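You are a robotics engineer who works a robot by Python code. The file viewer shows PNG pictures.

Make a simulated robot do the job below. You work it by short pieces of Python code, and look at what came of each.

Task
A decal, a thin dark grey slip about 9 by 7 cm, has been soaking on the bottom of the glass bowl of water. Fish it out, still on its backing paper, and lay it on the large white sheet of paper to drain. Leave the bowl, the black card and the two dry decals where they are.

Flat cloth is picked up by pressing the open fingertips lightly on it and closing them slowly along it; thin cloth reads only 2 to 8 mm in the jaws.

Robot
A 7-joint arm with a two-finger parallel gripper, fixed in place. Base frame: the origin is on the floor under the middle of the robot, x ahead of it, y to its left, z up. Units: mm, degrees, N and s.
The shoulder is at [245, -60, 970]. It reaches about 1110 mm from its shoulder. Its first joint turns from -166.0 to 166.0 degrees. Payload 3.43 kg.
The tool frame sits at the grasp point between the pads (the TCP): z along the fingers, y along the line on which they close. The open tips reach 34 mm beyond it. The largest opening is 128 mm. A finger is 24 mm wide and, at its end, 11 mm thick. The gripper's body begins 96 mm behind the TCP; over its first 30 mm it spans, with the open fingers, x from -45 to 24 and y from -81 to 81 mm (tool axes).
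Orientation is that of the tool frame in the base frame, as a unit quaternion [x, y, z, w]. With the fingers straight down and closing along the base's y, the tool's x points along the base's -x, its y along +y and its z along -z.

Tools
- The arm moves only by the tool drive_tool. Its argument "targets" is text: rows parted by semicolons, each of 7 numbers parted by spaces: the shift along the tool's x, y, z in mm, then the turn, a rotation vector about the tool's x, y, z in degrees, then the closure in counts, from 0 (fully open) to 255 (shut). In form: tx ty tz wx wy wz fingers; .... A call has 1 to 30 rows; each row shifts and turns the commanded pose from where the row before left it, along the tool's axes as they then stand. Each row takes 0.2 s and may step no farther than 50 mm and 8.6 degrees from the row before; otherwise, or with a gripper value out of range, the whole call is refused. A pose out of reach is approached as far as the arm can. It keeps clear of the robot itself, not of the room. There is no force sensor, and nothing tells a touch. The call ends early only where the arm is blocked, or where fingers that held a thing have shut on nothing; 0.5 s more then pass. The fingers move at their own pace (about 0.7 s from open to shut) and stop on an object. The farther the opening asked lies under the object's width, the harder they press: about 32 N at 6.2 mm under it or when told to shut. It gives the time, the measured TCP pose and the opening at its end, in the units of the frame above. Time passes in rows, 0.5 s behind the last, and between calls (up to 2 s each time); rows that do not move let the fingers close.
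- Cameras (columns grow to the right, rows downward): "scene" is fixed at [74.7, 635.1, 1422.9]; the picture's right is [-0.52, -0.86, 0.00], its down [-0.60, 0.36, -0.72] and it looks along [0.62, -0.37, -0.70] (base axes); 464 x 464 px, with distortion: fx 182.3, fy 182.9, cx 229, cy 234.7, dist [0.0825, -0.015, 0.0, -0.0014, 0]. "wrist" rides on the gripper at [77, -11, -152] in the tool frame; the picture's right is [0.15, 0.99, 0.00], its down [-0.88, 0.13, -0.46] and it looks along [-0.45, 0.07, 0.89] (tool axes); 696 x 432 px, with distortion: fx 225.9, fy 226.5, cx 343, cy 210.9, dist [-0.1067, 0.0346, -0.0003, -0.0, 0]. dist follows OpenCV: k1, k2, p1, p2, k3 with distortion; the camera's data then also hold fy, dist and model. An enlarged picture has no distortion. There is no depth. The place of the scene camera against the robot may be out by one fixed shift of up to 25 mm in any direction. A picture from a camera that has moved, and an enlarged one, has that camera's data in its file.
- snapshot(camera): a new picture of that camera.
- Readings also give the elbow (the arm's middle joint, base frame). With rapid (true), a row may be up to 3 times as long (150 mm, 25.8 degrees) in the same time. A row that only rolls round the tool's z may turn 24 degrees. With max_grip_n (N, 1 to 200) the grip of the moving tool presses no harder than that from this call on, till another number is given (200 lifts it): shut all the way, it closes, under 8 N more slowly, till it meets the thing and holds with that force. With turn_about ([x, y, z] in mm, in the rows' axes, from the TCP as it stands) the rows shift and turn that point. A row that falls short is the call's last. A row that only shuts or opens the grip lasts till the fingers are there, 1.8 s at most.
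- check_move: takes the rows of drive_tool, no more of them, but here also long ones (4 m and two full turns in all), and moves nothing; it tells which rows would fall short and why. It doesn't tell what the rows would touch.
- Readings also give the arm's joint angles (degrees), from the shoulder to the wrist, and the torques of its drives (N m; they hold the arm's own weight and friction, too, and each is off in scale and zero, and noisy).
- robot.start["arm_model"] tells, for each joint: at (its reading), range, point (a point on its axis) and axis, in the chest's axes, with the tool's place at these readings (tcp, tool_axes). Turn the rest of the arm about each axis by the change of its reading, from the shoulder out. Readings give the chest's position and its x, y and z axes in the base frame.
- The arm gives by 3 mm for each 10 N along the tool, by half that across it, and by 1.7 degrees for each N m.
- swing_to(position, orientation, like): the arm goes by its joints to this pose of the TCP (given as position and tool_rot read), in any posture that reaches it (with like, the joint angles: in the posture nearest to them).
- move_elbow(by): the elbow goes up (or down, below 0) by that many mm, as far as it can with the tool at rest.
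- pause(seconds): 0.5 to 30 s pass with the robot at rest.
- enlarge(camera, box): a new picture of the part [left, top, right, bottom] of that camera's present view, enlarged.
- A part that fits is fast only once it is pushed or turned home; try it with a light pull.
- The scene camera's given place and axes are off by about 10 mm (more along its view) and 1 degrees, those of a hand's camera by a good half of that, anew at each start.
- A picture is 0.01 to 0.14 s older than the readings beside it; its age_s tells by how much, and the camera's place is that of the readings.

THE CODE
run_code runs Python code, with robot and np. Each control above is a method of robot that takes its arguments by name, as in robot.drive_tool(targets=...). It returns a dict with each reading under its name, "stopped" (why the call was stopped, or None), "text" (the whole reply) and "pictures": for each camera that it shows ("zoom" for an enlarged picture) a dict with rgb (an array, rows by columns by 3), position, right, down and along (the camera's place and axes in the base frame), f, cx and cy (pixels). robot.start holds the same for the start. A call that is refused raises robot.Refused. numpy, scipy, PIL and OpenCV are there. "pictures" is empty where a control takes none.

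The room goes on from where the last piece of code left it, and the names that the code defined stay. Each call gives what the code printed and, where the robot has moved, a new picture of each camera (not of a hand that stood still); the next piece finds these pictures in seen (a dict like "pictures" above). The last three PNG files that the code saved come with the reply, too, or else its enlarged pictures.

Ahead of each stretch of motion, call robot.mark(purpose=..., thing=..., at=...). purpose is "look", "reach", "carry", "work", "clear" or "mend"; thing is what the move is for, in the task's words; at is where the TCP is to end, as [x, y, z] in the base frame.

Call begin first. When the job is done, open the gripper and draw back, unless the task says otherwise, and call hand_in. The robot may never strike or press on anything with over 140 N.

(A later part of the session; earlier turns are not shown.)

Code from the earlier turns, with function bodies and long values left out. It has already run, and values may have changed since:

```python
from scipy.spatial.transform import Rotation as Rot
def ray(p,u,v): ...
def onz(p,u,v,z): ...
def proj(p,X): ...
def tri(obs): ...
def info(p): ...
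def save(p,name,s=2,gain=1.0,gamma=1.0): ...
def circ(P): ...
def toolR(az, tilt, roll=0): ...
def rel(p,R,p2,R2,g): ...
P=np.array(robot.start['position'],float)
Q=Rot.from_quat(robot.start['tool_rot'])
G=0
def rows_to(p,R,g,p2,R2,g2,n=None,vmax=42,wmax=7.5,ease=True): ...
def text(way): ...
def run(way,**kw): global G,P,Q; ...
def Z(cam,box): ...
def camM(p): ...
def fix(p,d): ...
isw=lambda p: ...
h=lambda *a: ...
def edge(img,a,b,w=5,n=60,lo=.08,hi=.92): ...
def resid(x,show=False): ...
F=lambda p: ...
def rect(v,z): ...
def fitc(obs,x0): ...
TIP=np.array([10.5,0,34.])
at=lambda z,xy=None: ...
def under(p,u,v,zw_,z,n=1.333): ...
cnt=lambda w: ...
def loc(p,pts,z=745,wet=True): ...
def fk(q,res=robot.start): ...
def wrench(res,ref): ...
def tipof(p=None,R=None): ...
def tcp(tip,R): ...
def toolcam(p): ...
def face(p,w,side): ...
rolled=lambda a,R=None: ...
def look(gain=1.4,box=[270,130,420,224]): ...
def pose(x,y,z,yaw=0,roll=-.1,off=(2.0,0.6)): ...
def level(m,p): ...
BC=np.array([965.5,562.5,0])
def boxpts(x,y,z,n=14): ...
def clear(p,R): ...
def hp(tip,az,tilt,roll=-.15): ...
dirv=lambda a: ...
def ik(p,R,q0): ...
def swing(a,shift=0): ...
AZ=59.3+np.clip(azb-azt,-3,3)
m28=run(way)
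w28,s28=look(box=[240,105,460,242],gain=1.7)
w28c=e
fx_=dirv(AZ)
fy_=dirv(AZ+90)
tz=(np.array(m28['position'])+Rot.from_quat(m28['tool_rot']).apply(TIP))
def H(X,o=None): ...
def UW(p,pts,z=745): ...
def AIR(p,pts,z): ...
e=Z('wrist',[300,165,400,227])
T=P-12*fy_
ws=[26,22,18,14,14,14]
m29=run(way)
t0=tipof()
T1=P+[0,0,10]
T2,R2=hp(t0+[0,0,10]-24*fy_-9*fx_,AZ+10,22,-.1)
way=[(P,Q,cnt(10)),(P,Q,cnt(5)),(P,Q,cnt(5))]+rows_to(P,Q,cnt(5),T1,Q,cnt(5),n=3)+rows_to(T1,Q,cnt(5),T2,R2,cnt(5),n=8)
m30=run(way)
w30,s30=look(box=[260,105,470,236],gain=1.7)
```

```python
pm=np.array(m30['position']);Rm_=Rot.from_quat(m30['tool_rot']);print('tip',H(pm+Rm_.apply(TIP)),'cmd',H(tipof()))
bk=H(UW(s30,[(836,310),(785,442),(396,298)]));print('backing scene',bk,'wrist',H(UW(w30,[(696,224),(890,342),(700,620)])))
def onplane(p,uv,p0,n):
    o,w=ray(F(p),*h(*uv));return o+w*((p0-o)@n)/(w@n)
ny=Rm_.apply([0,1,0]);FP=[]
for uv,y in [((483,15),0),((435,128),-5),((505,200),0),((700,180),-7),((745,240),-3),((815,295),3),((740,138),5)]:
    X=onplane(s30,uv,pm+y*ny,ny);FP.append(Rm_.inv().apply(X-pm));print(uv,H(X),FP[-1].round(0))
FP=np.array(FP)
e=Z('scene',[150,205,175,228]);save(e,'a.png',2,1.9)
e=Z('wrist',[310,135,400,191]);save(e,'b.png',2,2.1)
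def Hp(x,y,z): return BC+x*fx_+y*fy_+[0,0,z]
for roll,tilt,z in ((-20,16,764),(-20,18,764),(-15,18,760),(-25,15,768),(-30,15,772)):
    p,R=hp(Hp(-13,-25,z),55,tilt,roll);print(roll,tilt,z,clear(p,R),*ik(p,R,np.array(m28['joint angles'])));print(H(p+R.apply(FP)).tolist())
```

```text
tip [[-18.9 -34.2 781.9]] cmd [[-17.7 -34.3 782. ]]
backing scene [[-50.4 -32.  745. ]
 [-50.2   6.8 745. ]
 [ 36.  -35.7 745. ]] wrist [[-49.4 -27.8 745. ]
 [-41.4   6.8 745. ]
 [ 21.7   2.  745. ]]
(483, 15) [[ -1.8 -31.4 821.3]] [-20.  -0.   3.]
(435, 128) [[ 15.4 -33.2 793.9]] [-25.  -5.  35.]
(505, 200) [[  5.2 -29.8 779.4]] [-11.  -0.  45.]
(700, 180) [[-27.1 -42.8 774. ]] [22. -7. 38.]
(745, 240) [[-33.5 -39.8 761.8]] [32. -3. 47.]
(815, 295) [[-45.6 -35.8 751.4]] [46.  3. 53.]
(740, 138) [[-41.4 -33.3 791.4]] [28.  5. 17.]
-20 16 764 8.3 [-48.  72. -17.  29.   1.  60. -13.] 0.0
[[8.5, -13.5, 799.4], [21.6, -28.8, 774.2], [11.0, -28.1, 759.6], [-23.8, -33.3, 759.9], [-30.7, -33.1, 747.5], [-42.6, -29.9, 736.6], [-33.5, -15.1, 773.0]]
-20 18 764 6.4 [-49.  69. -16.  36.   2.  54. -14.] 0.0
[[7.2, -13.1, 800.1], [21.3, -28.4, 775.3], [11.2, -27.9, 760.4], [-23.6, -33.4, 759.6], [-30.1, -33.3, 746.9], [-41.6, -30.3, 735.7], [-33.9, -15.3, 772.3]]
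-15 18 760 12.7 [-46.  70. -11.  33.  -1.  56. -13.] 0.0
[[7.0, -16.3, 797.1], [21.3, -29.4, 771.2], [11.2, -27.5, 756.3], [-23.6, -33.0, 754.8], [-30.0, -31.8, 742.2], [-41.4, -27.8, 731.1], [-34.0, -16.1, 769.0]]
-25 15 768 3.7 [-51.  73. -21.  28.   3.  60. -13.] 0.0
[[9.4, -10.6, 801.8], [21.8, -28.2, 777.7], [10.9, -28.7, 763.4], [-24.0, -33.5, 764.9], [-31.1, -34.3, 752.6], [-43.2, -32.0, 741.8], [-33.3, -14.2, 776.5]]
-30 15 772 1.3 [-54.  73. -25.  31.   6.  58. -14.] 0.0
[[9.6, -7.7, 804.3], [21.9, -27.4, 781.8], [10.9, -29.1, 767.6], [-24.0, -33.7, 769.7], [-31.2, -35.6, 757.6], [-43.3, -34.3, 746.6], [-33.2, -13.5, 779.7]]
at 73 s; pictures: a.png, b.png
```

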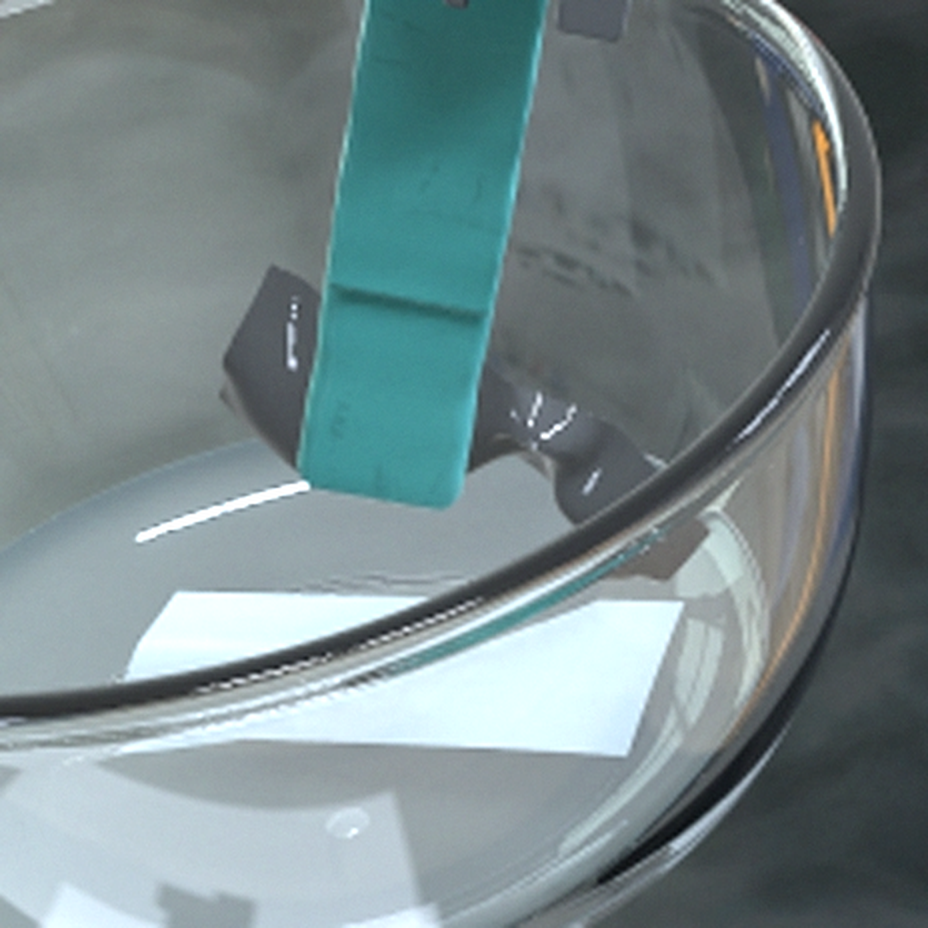

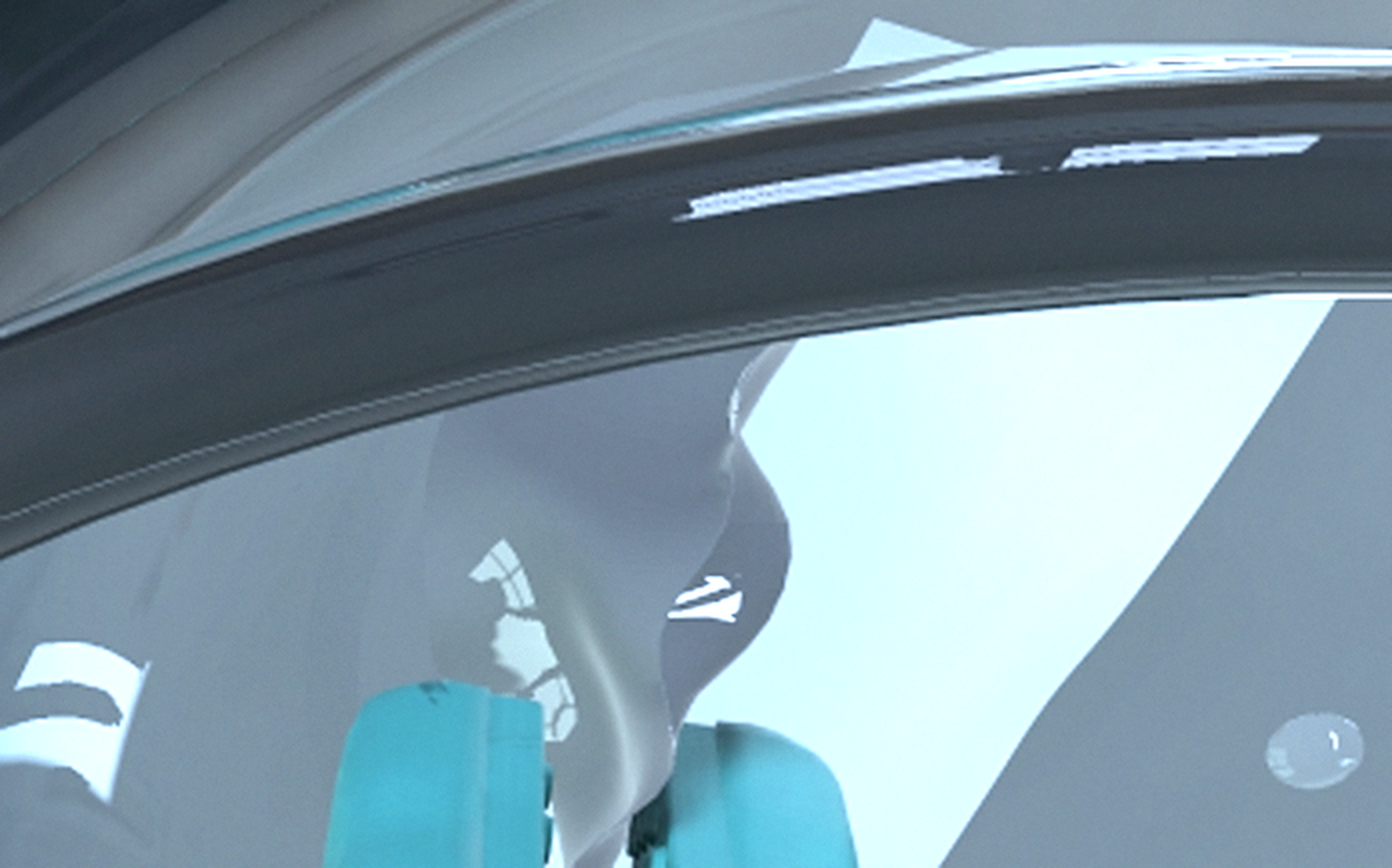

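```python
T1,R1=hp(Hp(-13,-19,766),56,18,-15)
way=rows_to(P,Q,G,T1,R1,G,n=9)
print([clear(p,R) for p,R,g in way],robot.check_move(targets=text(way))['text'])
robot.mark(purpose='mend',thing='decal: lay it back on its backing paper',at=[float(x) for x in T1.round()])
m31=run(way)
w31,s31=look(box=[260,115,460,239],gain=1.7)
```

```text
[np.float64(51.5), np.float64(48.9), np.float64(44.9), np.float64(39.7), np.float64(33.9), np.float64(27.8), np.float64(22.5), np.float64(18.8), np.float64(17.4)] every row is in reach
clock: 74.9
position: [964.2, 545.0, 800.8]
tool_rot: [-0.478, 0.856, -0.04, 0.195]
gripper_width: 5.3
joint angles: [-45.9, 68.1, -6.0, 36.4, 9.0, 54.0, -21.8]
joint torques: [-0.31, -41.81, -1.75, -12.08, 0.28, -0.54, 0.23]
elbow: [552.4, 252.6, 1100.2]
joints allow a turn about the tool's z of: [220.0, -190.0]
chest position: [258.4, -0.6, 966.4]
chest axes: [[0.9999, 0.0, -0.0138], [0.0, 1.0, -0.0001], [0.0138, 0.0001, 0.9999]]
cmd [967.  546.2 800.4] err [-2.8 -1.2  0.4] rot err [-0.24  0.21  0.04]
at 75 s; pictures: scene, wrist, a.png, b.png
```

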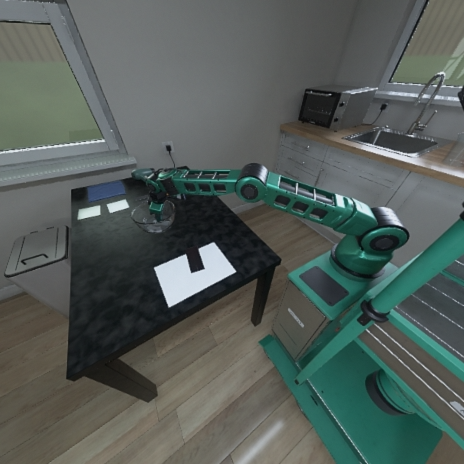

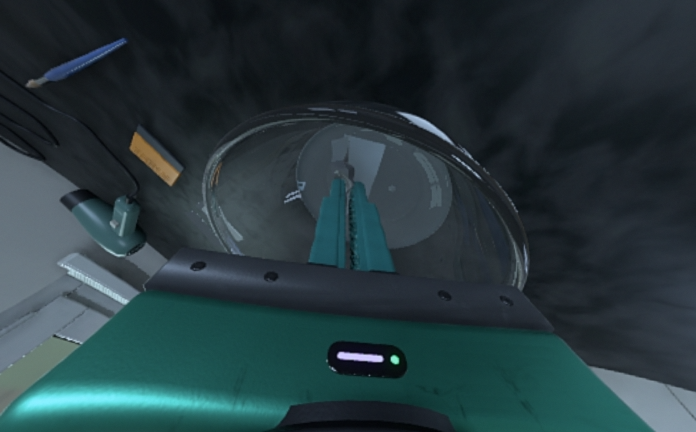

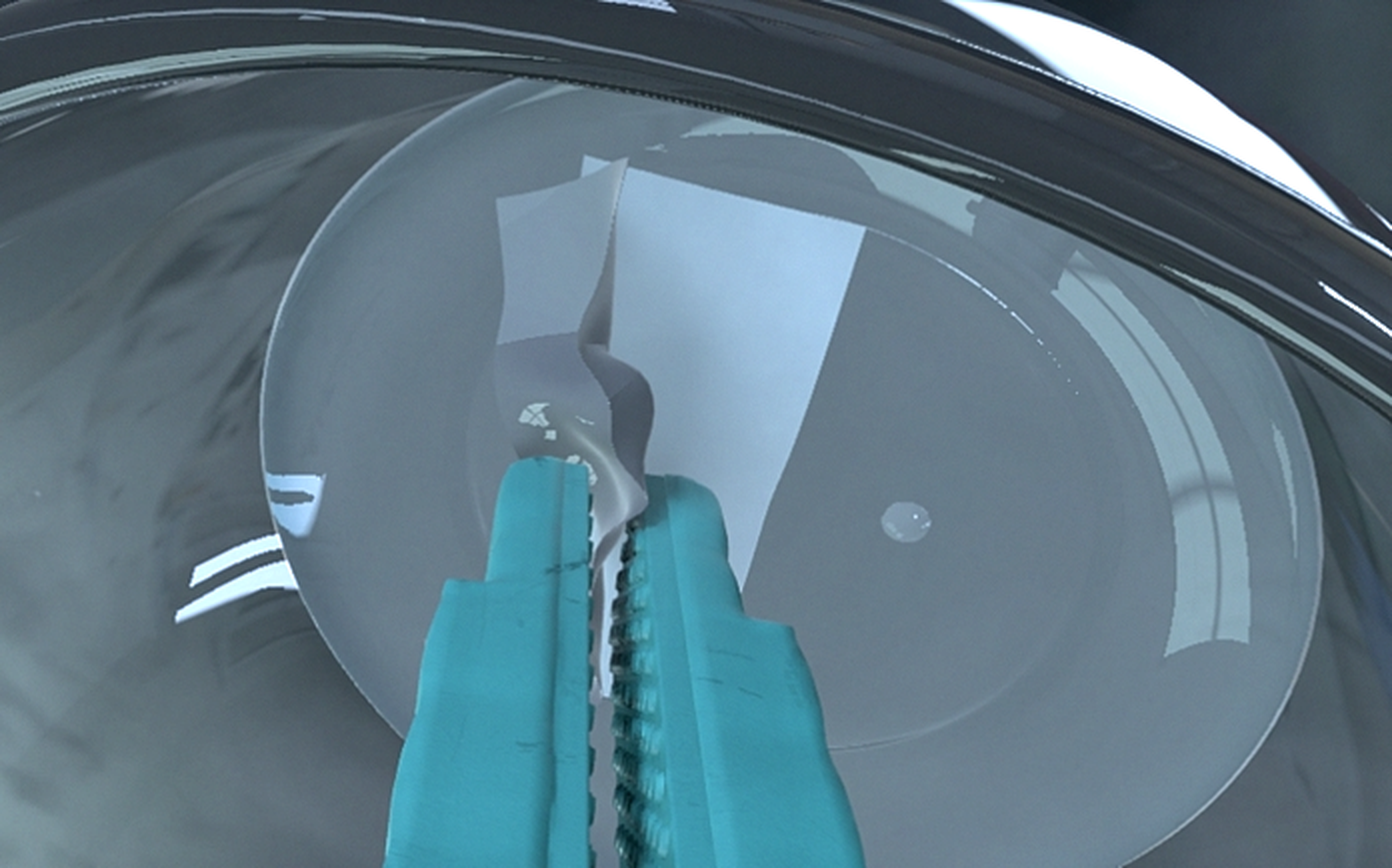

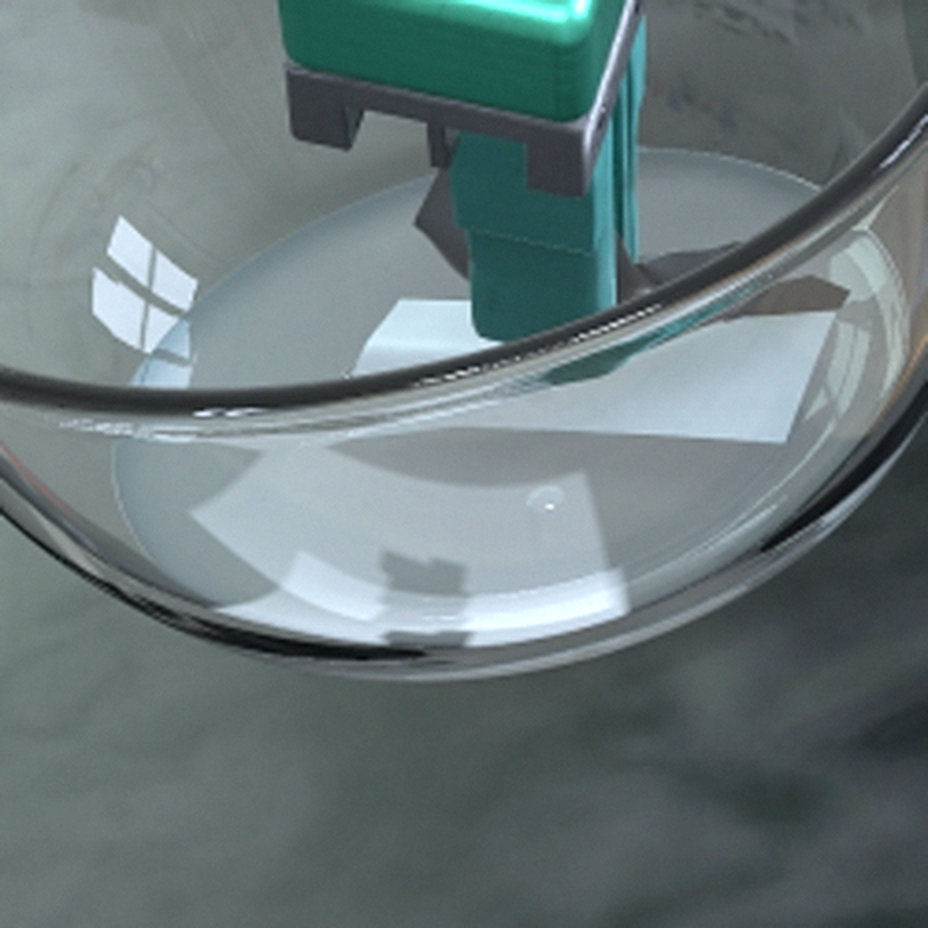

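```python
T1,R1=hp(Hp(-12,-20,763),44,18,-15)
way=rows_to(P,Q,G,T1,R1,G,n=5)
ws=[10,15,21,27,33,39,45,45]
for i,w in enumerate(ws):
    s=(([5]+ws)[i]-5)/40
    p,R=hp(Hp(-12,-20,763)+s*24*dirv(134)+[0,0,s*1],44,18+s*3,-15+7*s);way.append((p,R,cnt(w)))
print([clear(p,R) for p,R,g in way],robot.check_move(targets=text(way))['text'])
assert min(clear(p,R) for p,R,g in way)>8
robot.mark(purpose='mend',thing='decal: lay it back on its backing paper',at=[float(x) for x in way[-1][0].round()])
m32=run(way)
w32,s32=look(box=[240,115,440,239],gain=1.7)
```

```text
[np.float64(17.2), np.float64(16.6), np.float64(16.1), np.float64(15.8), np.float64(15.7), np.float64(15.7), np.float64(16.4), np.float64(17.3), np.float64(18.5), np.float64(19.8), np.float64(21.2), np.float64(22.7), np.float64(24.3)] every row is in reach
clock: 78.1
position: [950.7, 558.2, 797.6]
tool_rot: [-0.38, 0.904, 0.002, 0.195]
gripper_width: 45.3
joint angles: [-46.6, 67.8, -9.5, 37.2, -0.7, 53.6, -0.4]
joint torques: [0.13, -41.59, -1.25, -12.3, 0.19, -0.5, 0.31]
elbow: [553.3, 252.5, 1106.0]
joints allow a turn about the tool's z of: [200.0, -200.0]
chest position: [258.4, -0.6, 966.4]
chest axes: [[0.9999, 0.0, -0.0138], [0.0, 1.0, -0.0001], [0.0138, 0.0001, 0.9999]]
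cmd [954.5 561.  799.2] err [-3.8 -2.8 -1.6] rot err [ 0.27  0.02 -0.17]
at 78 s; pictures: scene, wrist, a.png, b.png
```

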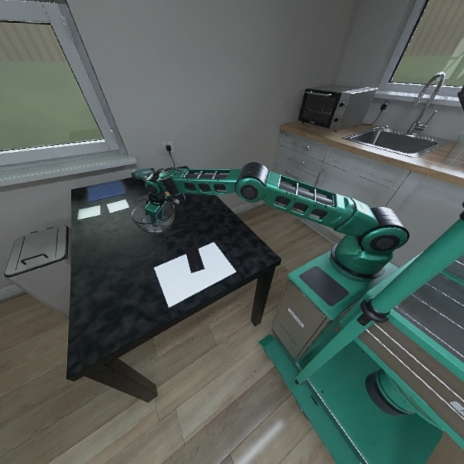

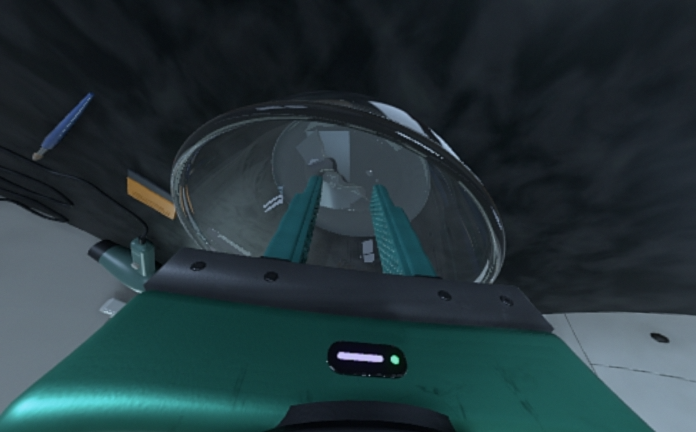

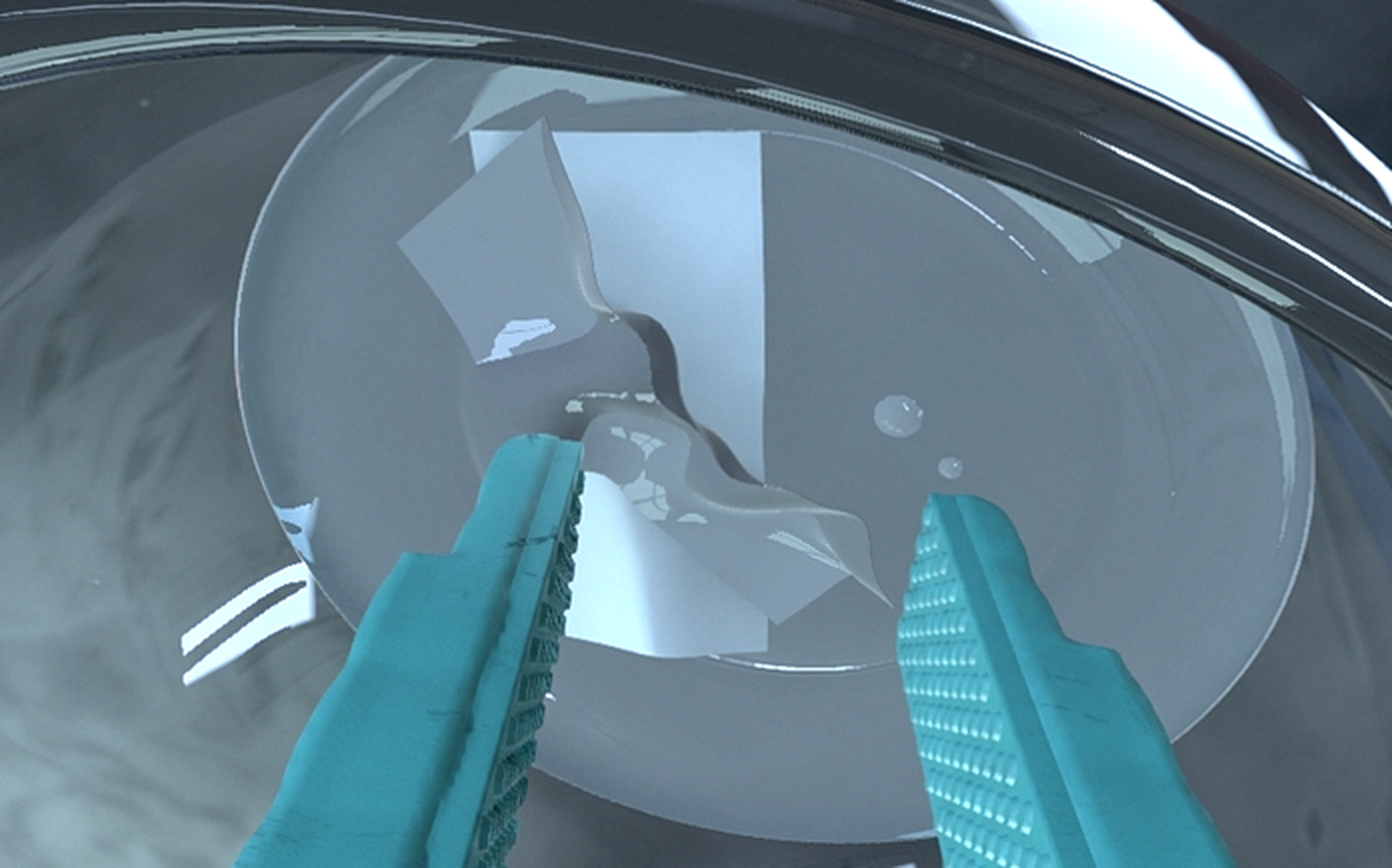

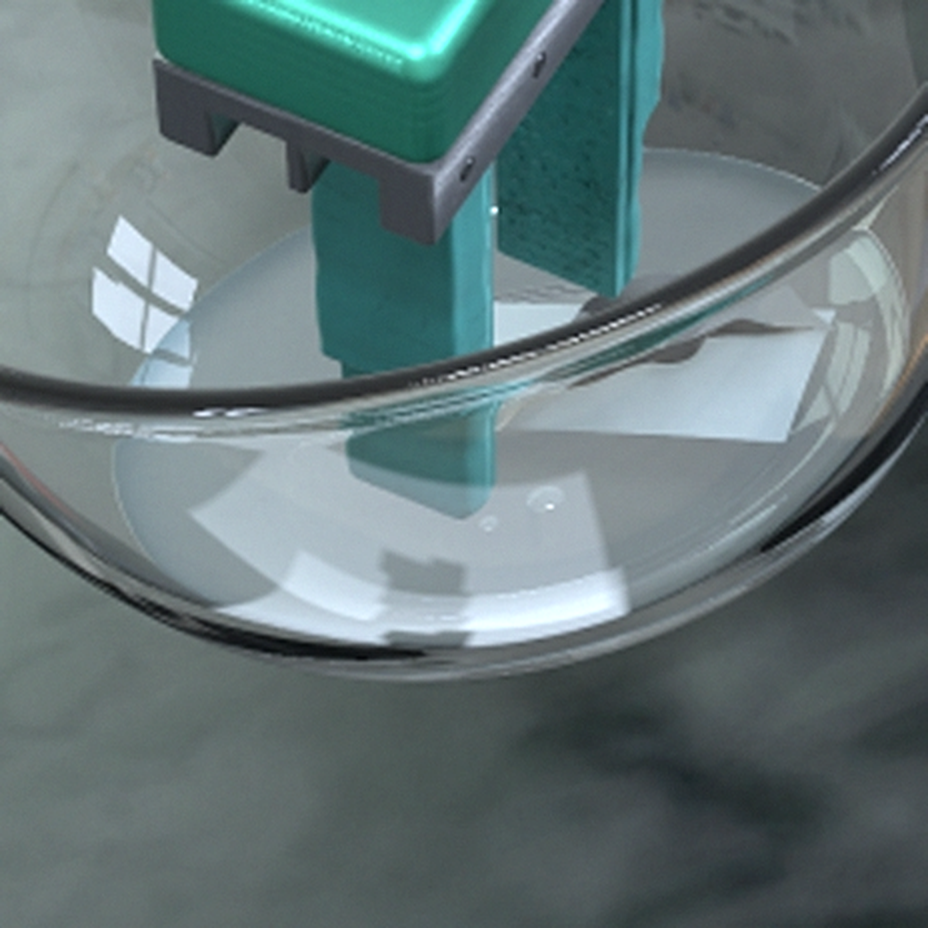

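```python
print('backing',H(UW(w32,[(470,130),(761,132),(766,651),(650,656)])))
print('film',H(UW(w32,[(397,243),(478,362),(600,476),(778,625),(630,450),(850,576)],748)))
T1,R1=hp(Hp(-9,9,776),68,23,.8)
Tm=P+[0,0,12]
way=rows_to(P,Q,G,Tm,Q,G,n=2,ease=False)+rows_to(Tm,Q,G,T1,R1,cnt(38),n=6)
print([clear(p,R) for p,R,g in way],robot.check_move(targets=text(way+[(T1-[0,0,32],R1,G)]))['text'])
robot.mark(purpose='mend',thing='decal: square it on its backing paper',at=[float(x) for x in T1.round()])
m33=run(way)
w33,s33=look(box=[240,105,440,229],gain=1.7)
```

```text
backing [[-53.5 -30.4 745. ]
 [-52.3   6.1 745. ]
 [ 33.5  -1.4 745. ]
 [ 36.1 -20.9 745. ]]
film [[-39.4 -43.3 748. ]
 [-21.2 -36.4 748. ]
 [ -2.  -22.2 748. ]
 [ 25.9   1.6 748. ]
 [ -6.8 -16.9 748. ]
 [ 15.3  13.3 748. ]]
[np.float64(30.2), np.float64(36.1), np.float64(37.0), np.float64(39.1), np.float64(41.5), np.float64(43.7), np.float64(45.0), np.float64(44.6)] every row is in reach
clock: 80.9
position: [949.4, 554.0, 811.6]
tool_rot: [-0.546, 0.814, 0.118, 0.159]
gripper_width: 39.9
joint angles: [-36.0, 69.1, 1.9, 32.6, -19.3, 57.0, -13.3]
joint torques: [-0.61, -42.49, 0.78, -11.46, -0.17, -0.64, 0.25]
elbow: [600.1, 201.7, 1096.0]
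joints allow a turn about the tool's z of: [230.0, -170.0]
chest position: [258.4, -0.6, 966.4]
chest axes: [[0.9999, 0.0, -0.0138], [0.0, 1.0, 0.0], [0.0138, 0.0, 0.9999]]
cmd [952.2 555.9 811.4] err [-2.8 -1.9  0.2] rot err [-0.21  0.18  0.18]
at 81 s; pictures: scene, wrist, a.png, b.png
```

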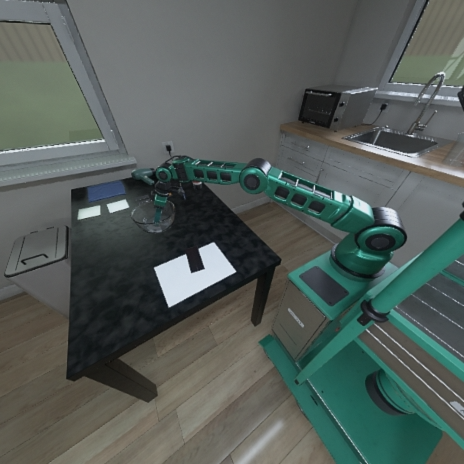

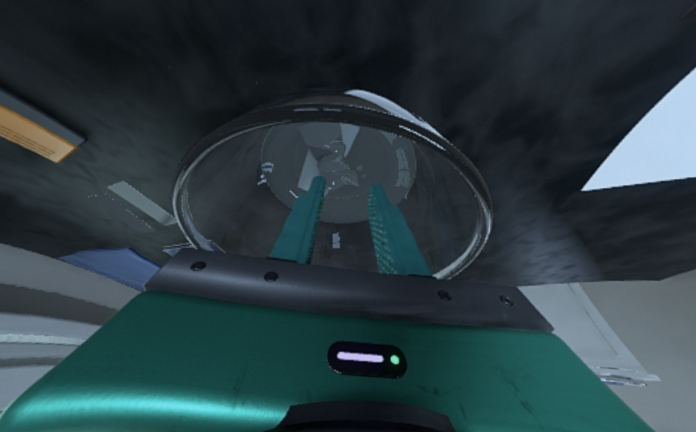

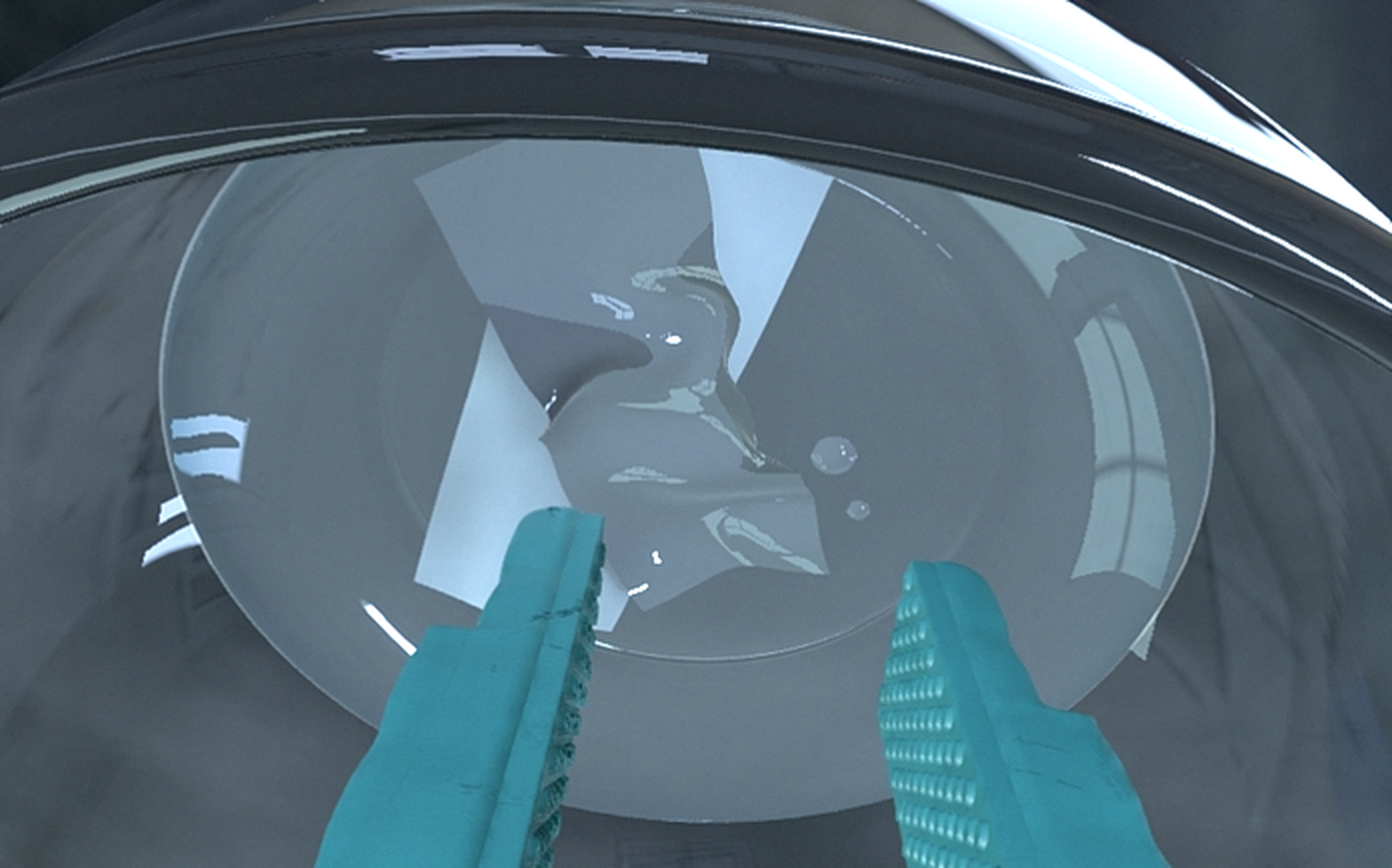

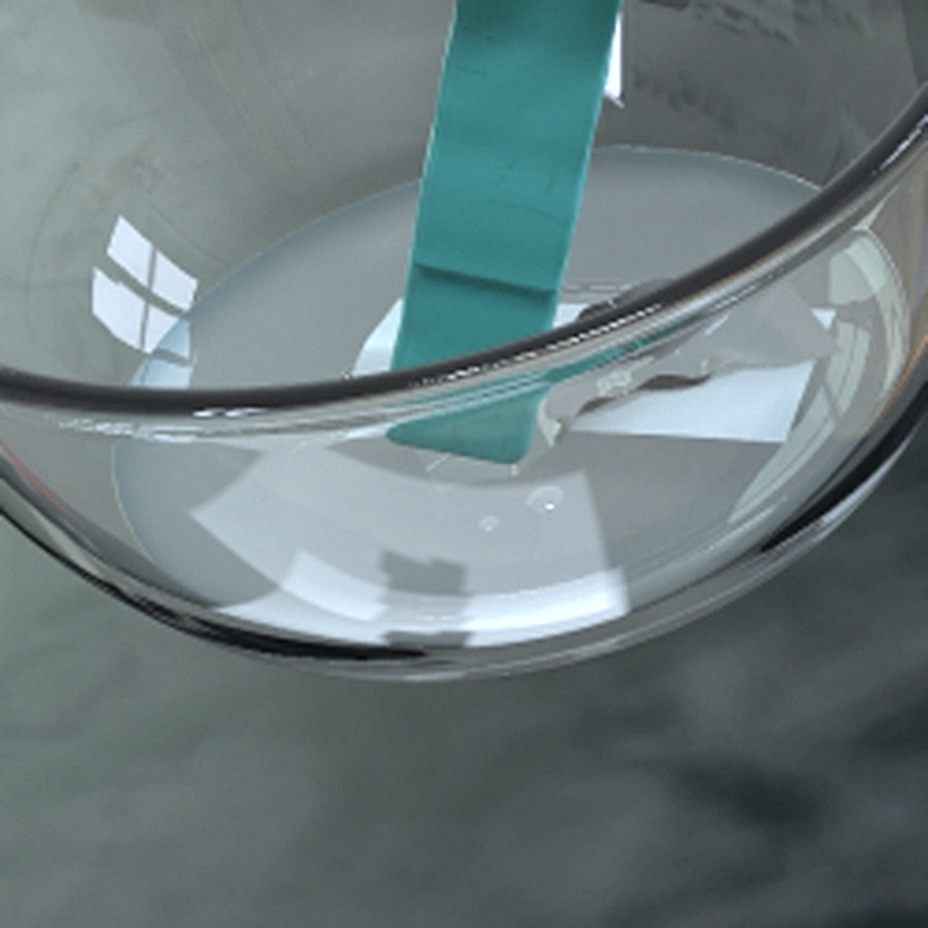

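```python
print('backing',H(UW(w33,[(833,179),(414,580),(609,631),(488,320)])))
print('film',H(UW(w33,[(413,182),(645,611),(829,573),(700,150),(803,476),(650,380)],749)))
tz=(np.array(m33['position'])+Rot.from_quat(m33['tool_rot']).apply(TIP))
tb=H(AIR(w33,[(604,515),(560,507),(912,561)],tz[2]));print('tips',tb,'cmd',H(tipof()))
```

```text
backing [[-50.7   7.3 745. ]
 [ 34.5 -33.2 745. ]
 [ 35.5  -0.7 745. ]
 [-17.  -30.4 745. ]]
film [[-35.7 -42.8 749. ]
 [ 26.7   3.4 749. ]
 [  9.5  28.5 749. ]
 [-50.7  -9.9 749. ]
 [ -7.3  18.4 749. ]
 [-16.5  -7.2 749. ]]
tips [[-11.8 -10.4 776.2]
 [-11.3 -16.1 776.2]
 [-17.2  30.3 776.2]] cmd [[ -9.   9. 776.]]
at 81 s; pictures: none, as the robot has not moved
```

```python
W=35
def Bpose(bx,by,z,az,tilt=23,roll=.5,W_=None):
    W_=W if W_ is None else W_
    return hp(Hp(bx+3.5,by-.5,z)+(W_/2+5.5)*dirv(az+90),az,tilt,roll)
T1,R1=Bpose(-12.4,-9,768,68);T2,R2=Bpose(-12.4,-9,745.3,68)
way=rows_to(P,Q,G,T1,R1,cnt(W),n=3,ease=False)+rows_to(T1,R1,cnt(W),T2,R2,cnt(W),n=7)
robot.mark(purpose='mend',thing='decal: square it on its backing paper',at=[float(x) for x in T2.round()])
tw=lambda s:(*Bpose(-12.4+3.1*s,-9-7.9*s,745.3,68-39*s),cnt(W))
way+=[tw(s) for s in (.04,.12,.22,.32,.4,.44)]
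print(min(clear(p,R) for p,R,g in way+[tw(1)]),robot.check_move(targets=text(way+[tw(1)]))['text'])
m34=run(way)
w34,s34=look(box=[230,110,430,234],gain=1.7)
```

```text
14.3 every row is in reach
clock: 84.3
position: [950.8, 559.9, 782.7]
tool_rot: [-0.423, 0.884, 0.091, 0.178]
gripper_width: 35.9
joint angles: [-40.1, 67.2, -1.3, 40.3, -8.7, 49.1, -3.5]
joint torques: [0.82, -37.28, -0.29, -9.82, -0.03, -0.18, 0.27]
elbow: [578.1, 220.8, 1109.2]
joints allow a turn about the tool's z of: [220.0, -200.0]
chest position: [258.2, -0.6, 966.5]
chest axes: [[0.9999, 0.0, -0.0136], [0.0, 1.0, 0.0], [0.0136, 0.0, 0.9999]]
cmd [952.8 560.8 780.7] err [-2.  -0.9  2. ] rot err [-0.25 -0.05 -0.35]
at 84 s; pictures: scene, wrist, a.png, b.png
```

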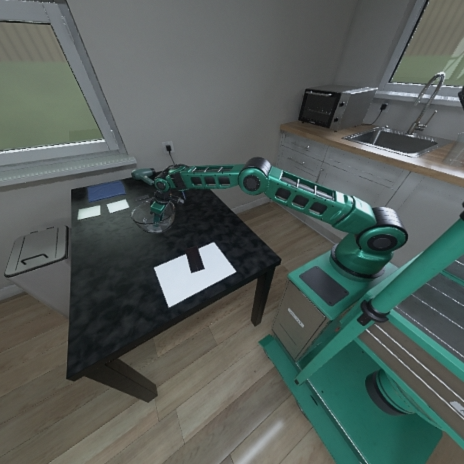

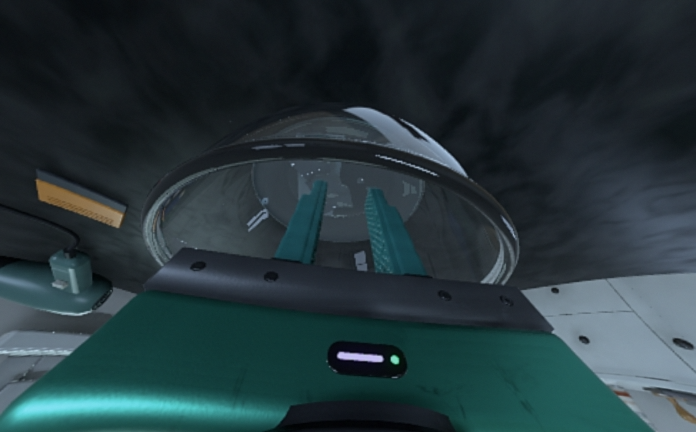

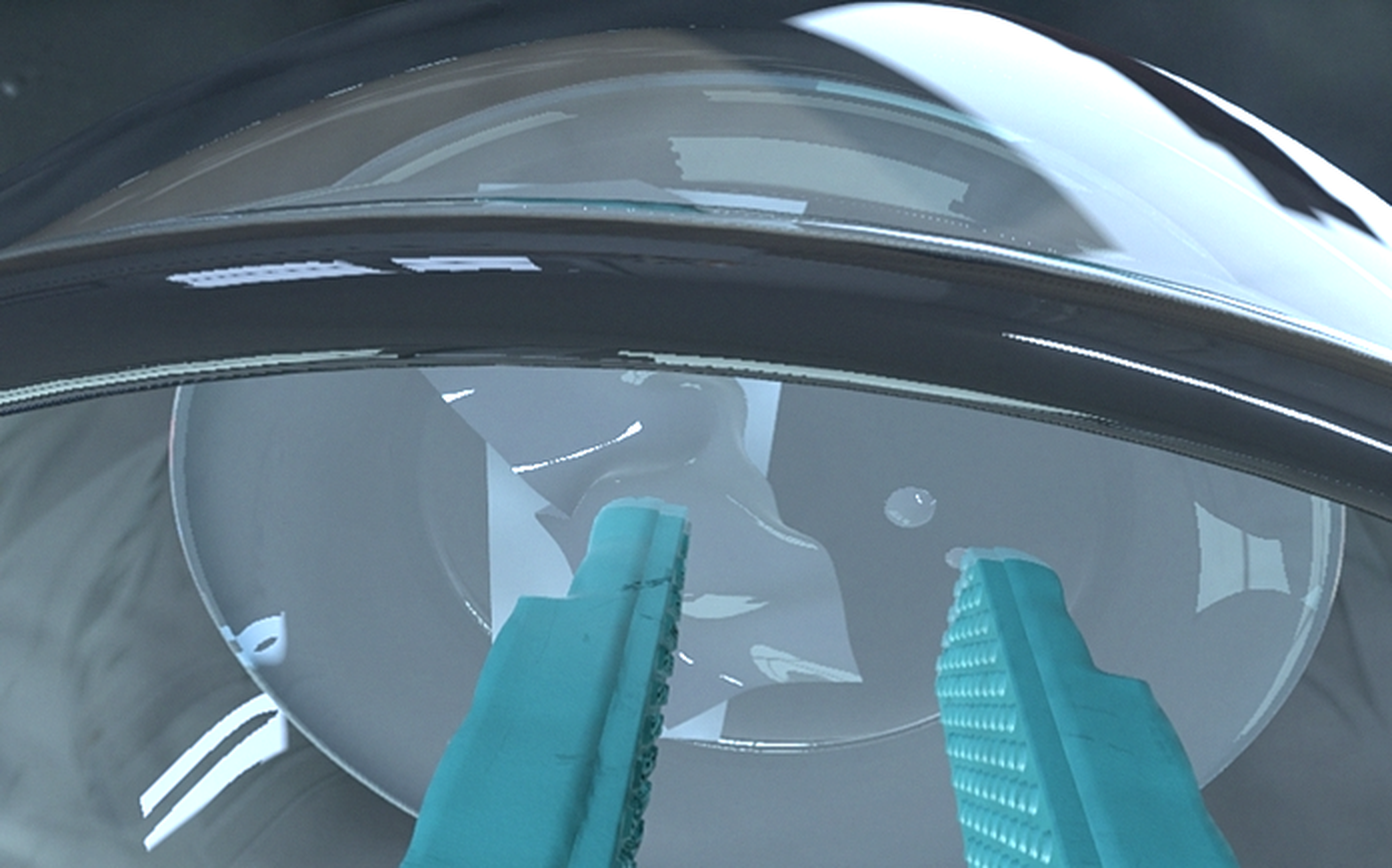

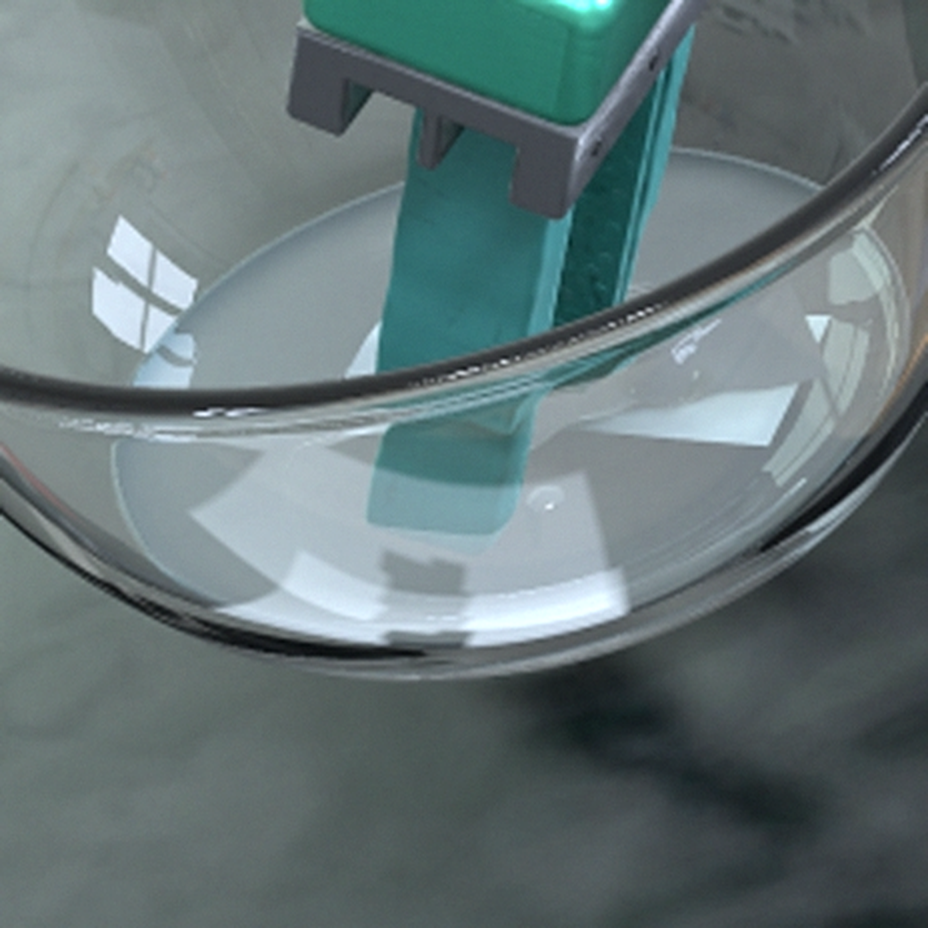

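```python
print('backing',H(UW(w34,[(478,184),(807,202),(486,443),(492,635),(781,382),(769,478),(722,736)])))
print('film',H(UW(w34,[(420,370),(540,513),(862,682),(670,735),(735,378),(830,560),(640,180)],749)))
print('B',H(UW(w34,[(643,497)],745.5)))
print('scene',H(UW(s34,[(829,315),(769,446)])),H(UW(s34,[(835,378),(790,285)],749)))
```

```text
backing [[-54.5 -28.3 745. ]
 [-53.2   7.7 745. ]
 [-18.6 -32.9 745. ]
 [ 16.6 -37.4 745. ]
 [-29.3   4.7 745. ]
 [-14.2   3.1 745. ]
 [ 37.4  -4.7 745. ]]
film [[-31.6 -38.4 749. ]
 [ -9.4 -26.7 749. ]
 [ 21.2  16.3 749. ]
 [ 34.7 -12.4 749. ]
 [-31.7  -0.6 749. ]
 [ -2.7  11.2 749. ]
 [-57.  -10.  749. ]]
B [[-10.7 -13.4 745.5]]
scene [[-49.4 -30.5 745. ]
 [-47.4   7.9 745. ]] [[-56.3  -9.1 749. ]
 [-40.8 -36.9 749. ]]
at 84 s; pictures: none, as the robot has not moved
```

```python
b0=np.array([-12.4+3.1*.44,-9-7.9*.44]);a0=68-39*.44
tw=lambda s:(*Bpose(b0[0]+1.5*s,b0[1]-3.6*s,745.3,a0-26.5*s,23+1.5*s),cnt(W))
way=[tw(s) for s in (.06,.18,.34,.5,.66,.82,.94,1)]
print(min(clear(p,R) for p,R,g in way),robot.check_move(targets=text(way))['text'])
robot.mark(purpose='mend',thing='decal: square it on its backing paper',at=[float(x) for x in way[-1][0].round()])
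m35=run(way)
w35,s35=look(box=[230,100,430,224],gain=1.7)
```

```text
13.9 every row is in reach
clock: 86.2
position: [960.9, 567.0, 782.8]
tool_rot: [-0.206, 0.956, 0.047, 0.206]
gripper_width: 36.0
joint angles: [-45.7, 70.1, -3.4, 34.9, 9.0, 51.2, 12.7]
joint torques: [-0.45, -37.36, -0.49, -9.47, 0.04, -0.32, 0.26]
elbow: [558.8, 255.0, 1087.0]
joints allow a turn about the tool's z of: [180.0, -220.0]
chest position: [258.2, -0.7, 966.5]
chest axes: [[0.9999, 0.0, -0.0136], [0.0, 1.0, 0.0001], [0.0136, -0.0001, 0.9999]]
cmd [963.  567.5 780.6] err [-2.1 -0.5  2.2] rot err [ 0.18  0.12 -0.13]
at 86 s; pictures: scene, wrist, a.png, b.png
```

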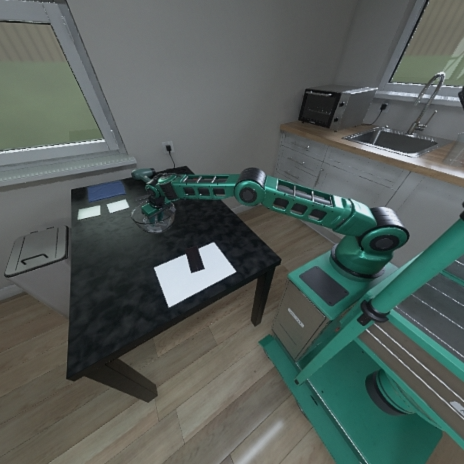

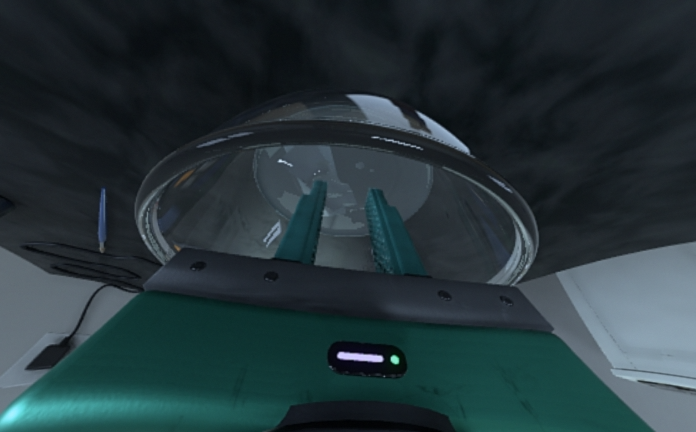

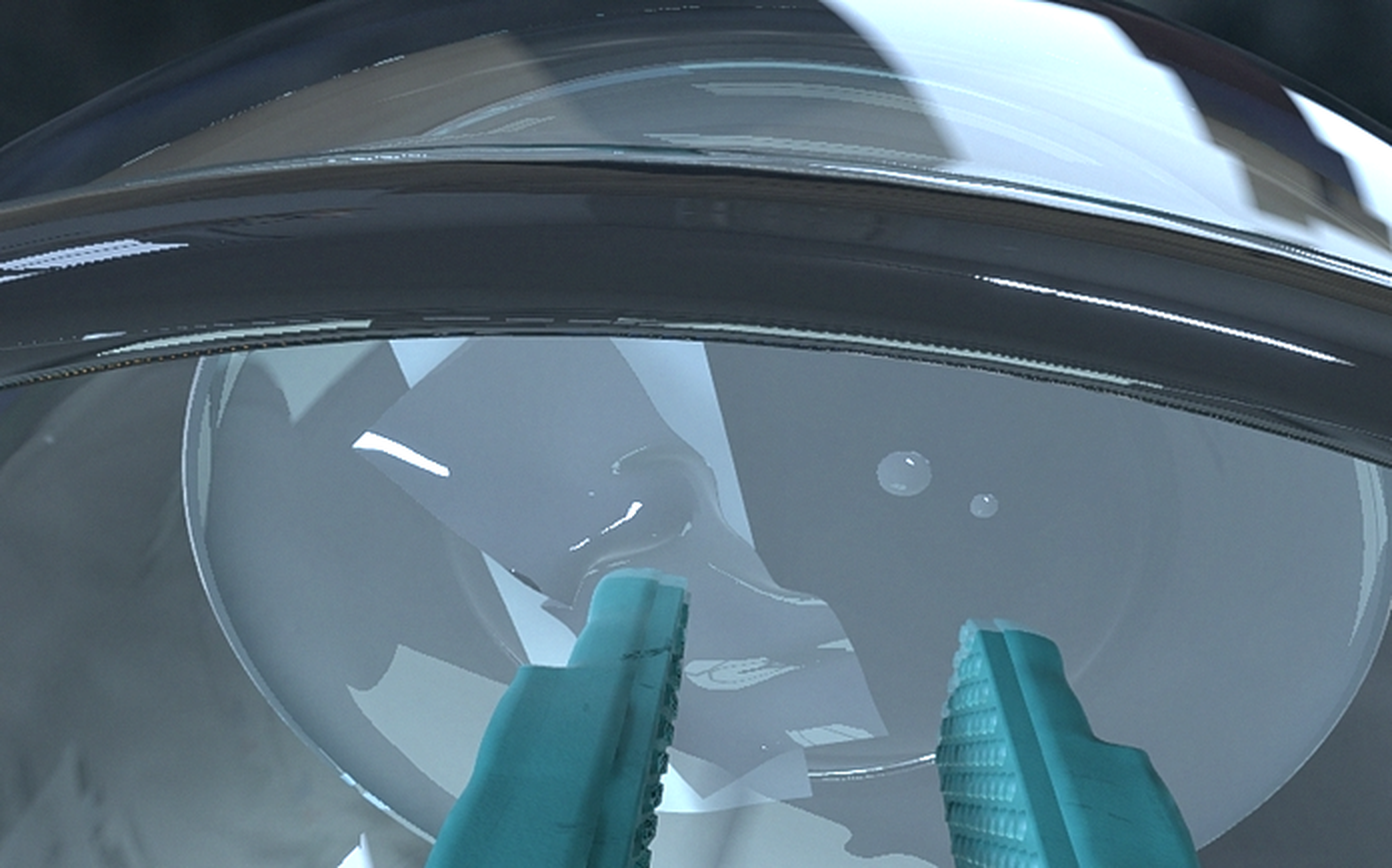

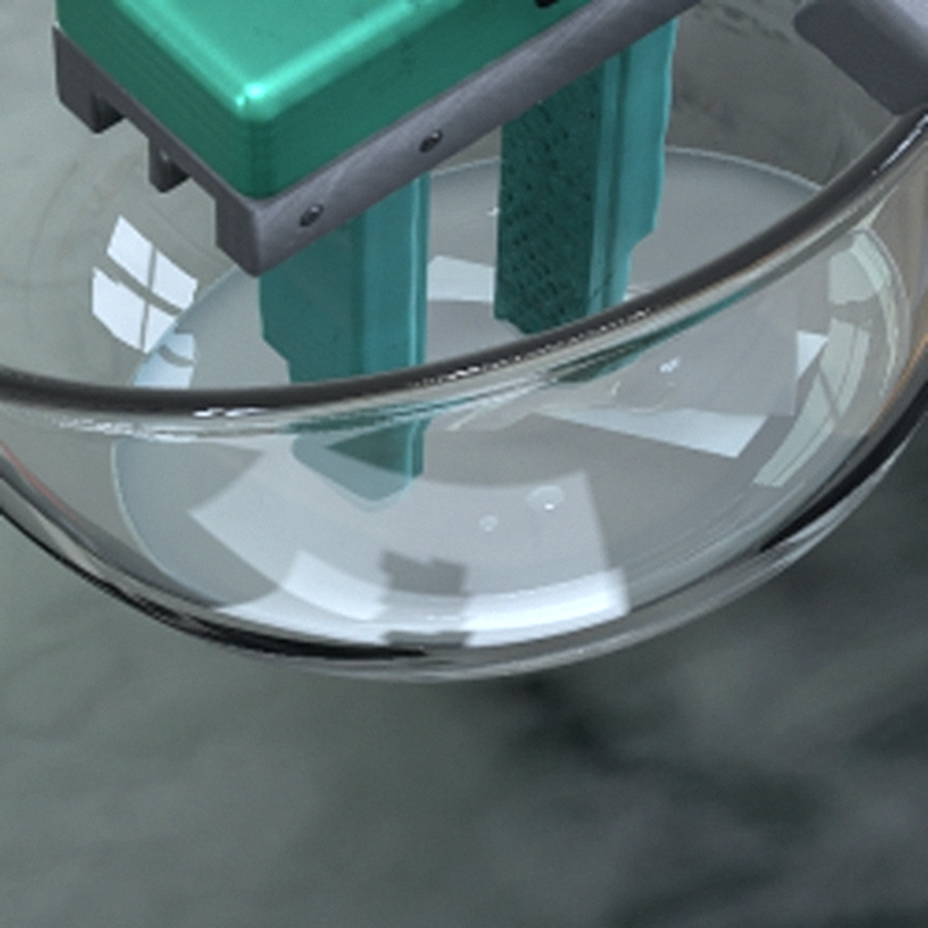

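```python
b=H(UW(w35,[(388,341),(529,664),(704,343),(756,551),(810,796)]));print('backing',b)
f=H(UW(w35,[(352,445),(703,797),(612,338),(888,735)],749));print('film',f)
ang=lambda a,b:np.degrees(np.arctan2(b[1]-a[1],b[0]-a[0])).round(1)
print(ang(b[0],b[1]),ang(b[2],b[3]),ang(b[2],b[4]),ang(f[0],f[1]),ang(f[2],f[3]))
print('B',H(UW(w35,[(643,568)],745.5)))
print('scene',H(UW(s35,[(829,336),(737,457),(438,256)])),H(UW(s35,[(793,415)],749)))
```

```text
backing [[-50.5 -24.  745. ]
 [  0.3 -39.5 745. ]
 [-34.9   9.  745. ]
 [ -5.   -0.3 745. ]
 [ 42.2 -16.  745. ]]
film [[-42.  -35.6 749. ]
 [ 33.4 -29.7 749. ]
 [-41.3   1.1 749. ]
 [ 31.6   2.  749. ]]
-17.0 -17.3 -18.0 4.5 0.7
B [[ -8.8 -15.  745.5]]
scene [[-50.9 -24.2 745. ]
 [-42.2  11.  745. ]
 [ 31.6 -48.6 745. ]] [[-51.    1.7 749. ]]
at 86 s; pictures: none, as the robot has not moved
```

```python
b1=np.array([b0[0]+1.5,b0[1]-3.6]);a1=a0-26.5
tw=lambda s:(*Bpose(b1[0]-7*(1-abs(2*s-1)),b1[1]-4*s,745.3,a1-21*s,24.5+3*s,.3),cnt(W))
way=[tw(s) for s in (.08,.2,.35,.5,.65,.8,.92,1)]
print(min(clear(p,R) for p,R,g in way),robot.check_move(targets=text(way))['text'],ik(*way[-1][:2],np.array(m35['joint angles'])))
assert 'every row' in robot.check_move(targets=text(way))['text']
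robot.mark(purpose='mend',thing='decal: square it on its backing paper',at=[float(x) for x in way[-1][0].round()])
m36=run(way)
w36,s36=look(box=[230,100,430,224],gain=1.7)
```

```text
11.2 would fall short: row 8 (row 8: the arm is stretched; short by 4.0 mm and 2.0 degrees; no clear posture reaches the last pose from here; it does with the tool turned by [27.0, 2.0, 14.0] degrees about the base axes) (array([-48.,  82., -18.,  12.,   2.,  67.,  44.]), np.float64(0.6))
Traceback (most recent call last):
  File "code68", line 6, in <module>
    assert 'every row' in robot.check_move(targets=text(way))['text']
           ^^^^^^^^^^^^^^^^^^^^^^^^^^^^^^^^^^^^^^^^^^^^^^^^^^^^^^^^^^
AssertionError
at 86 s; pictures: scene, wrist
```

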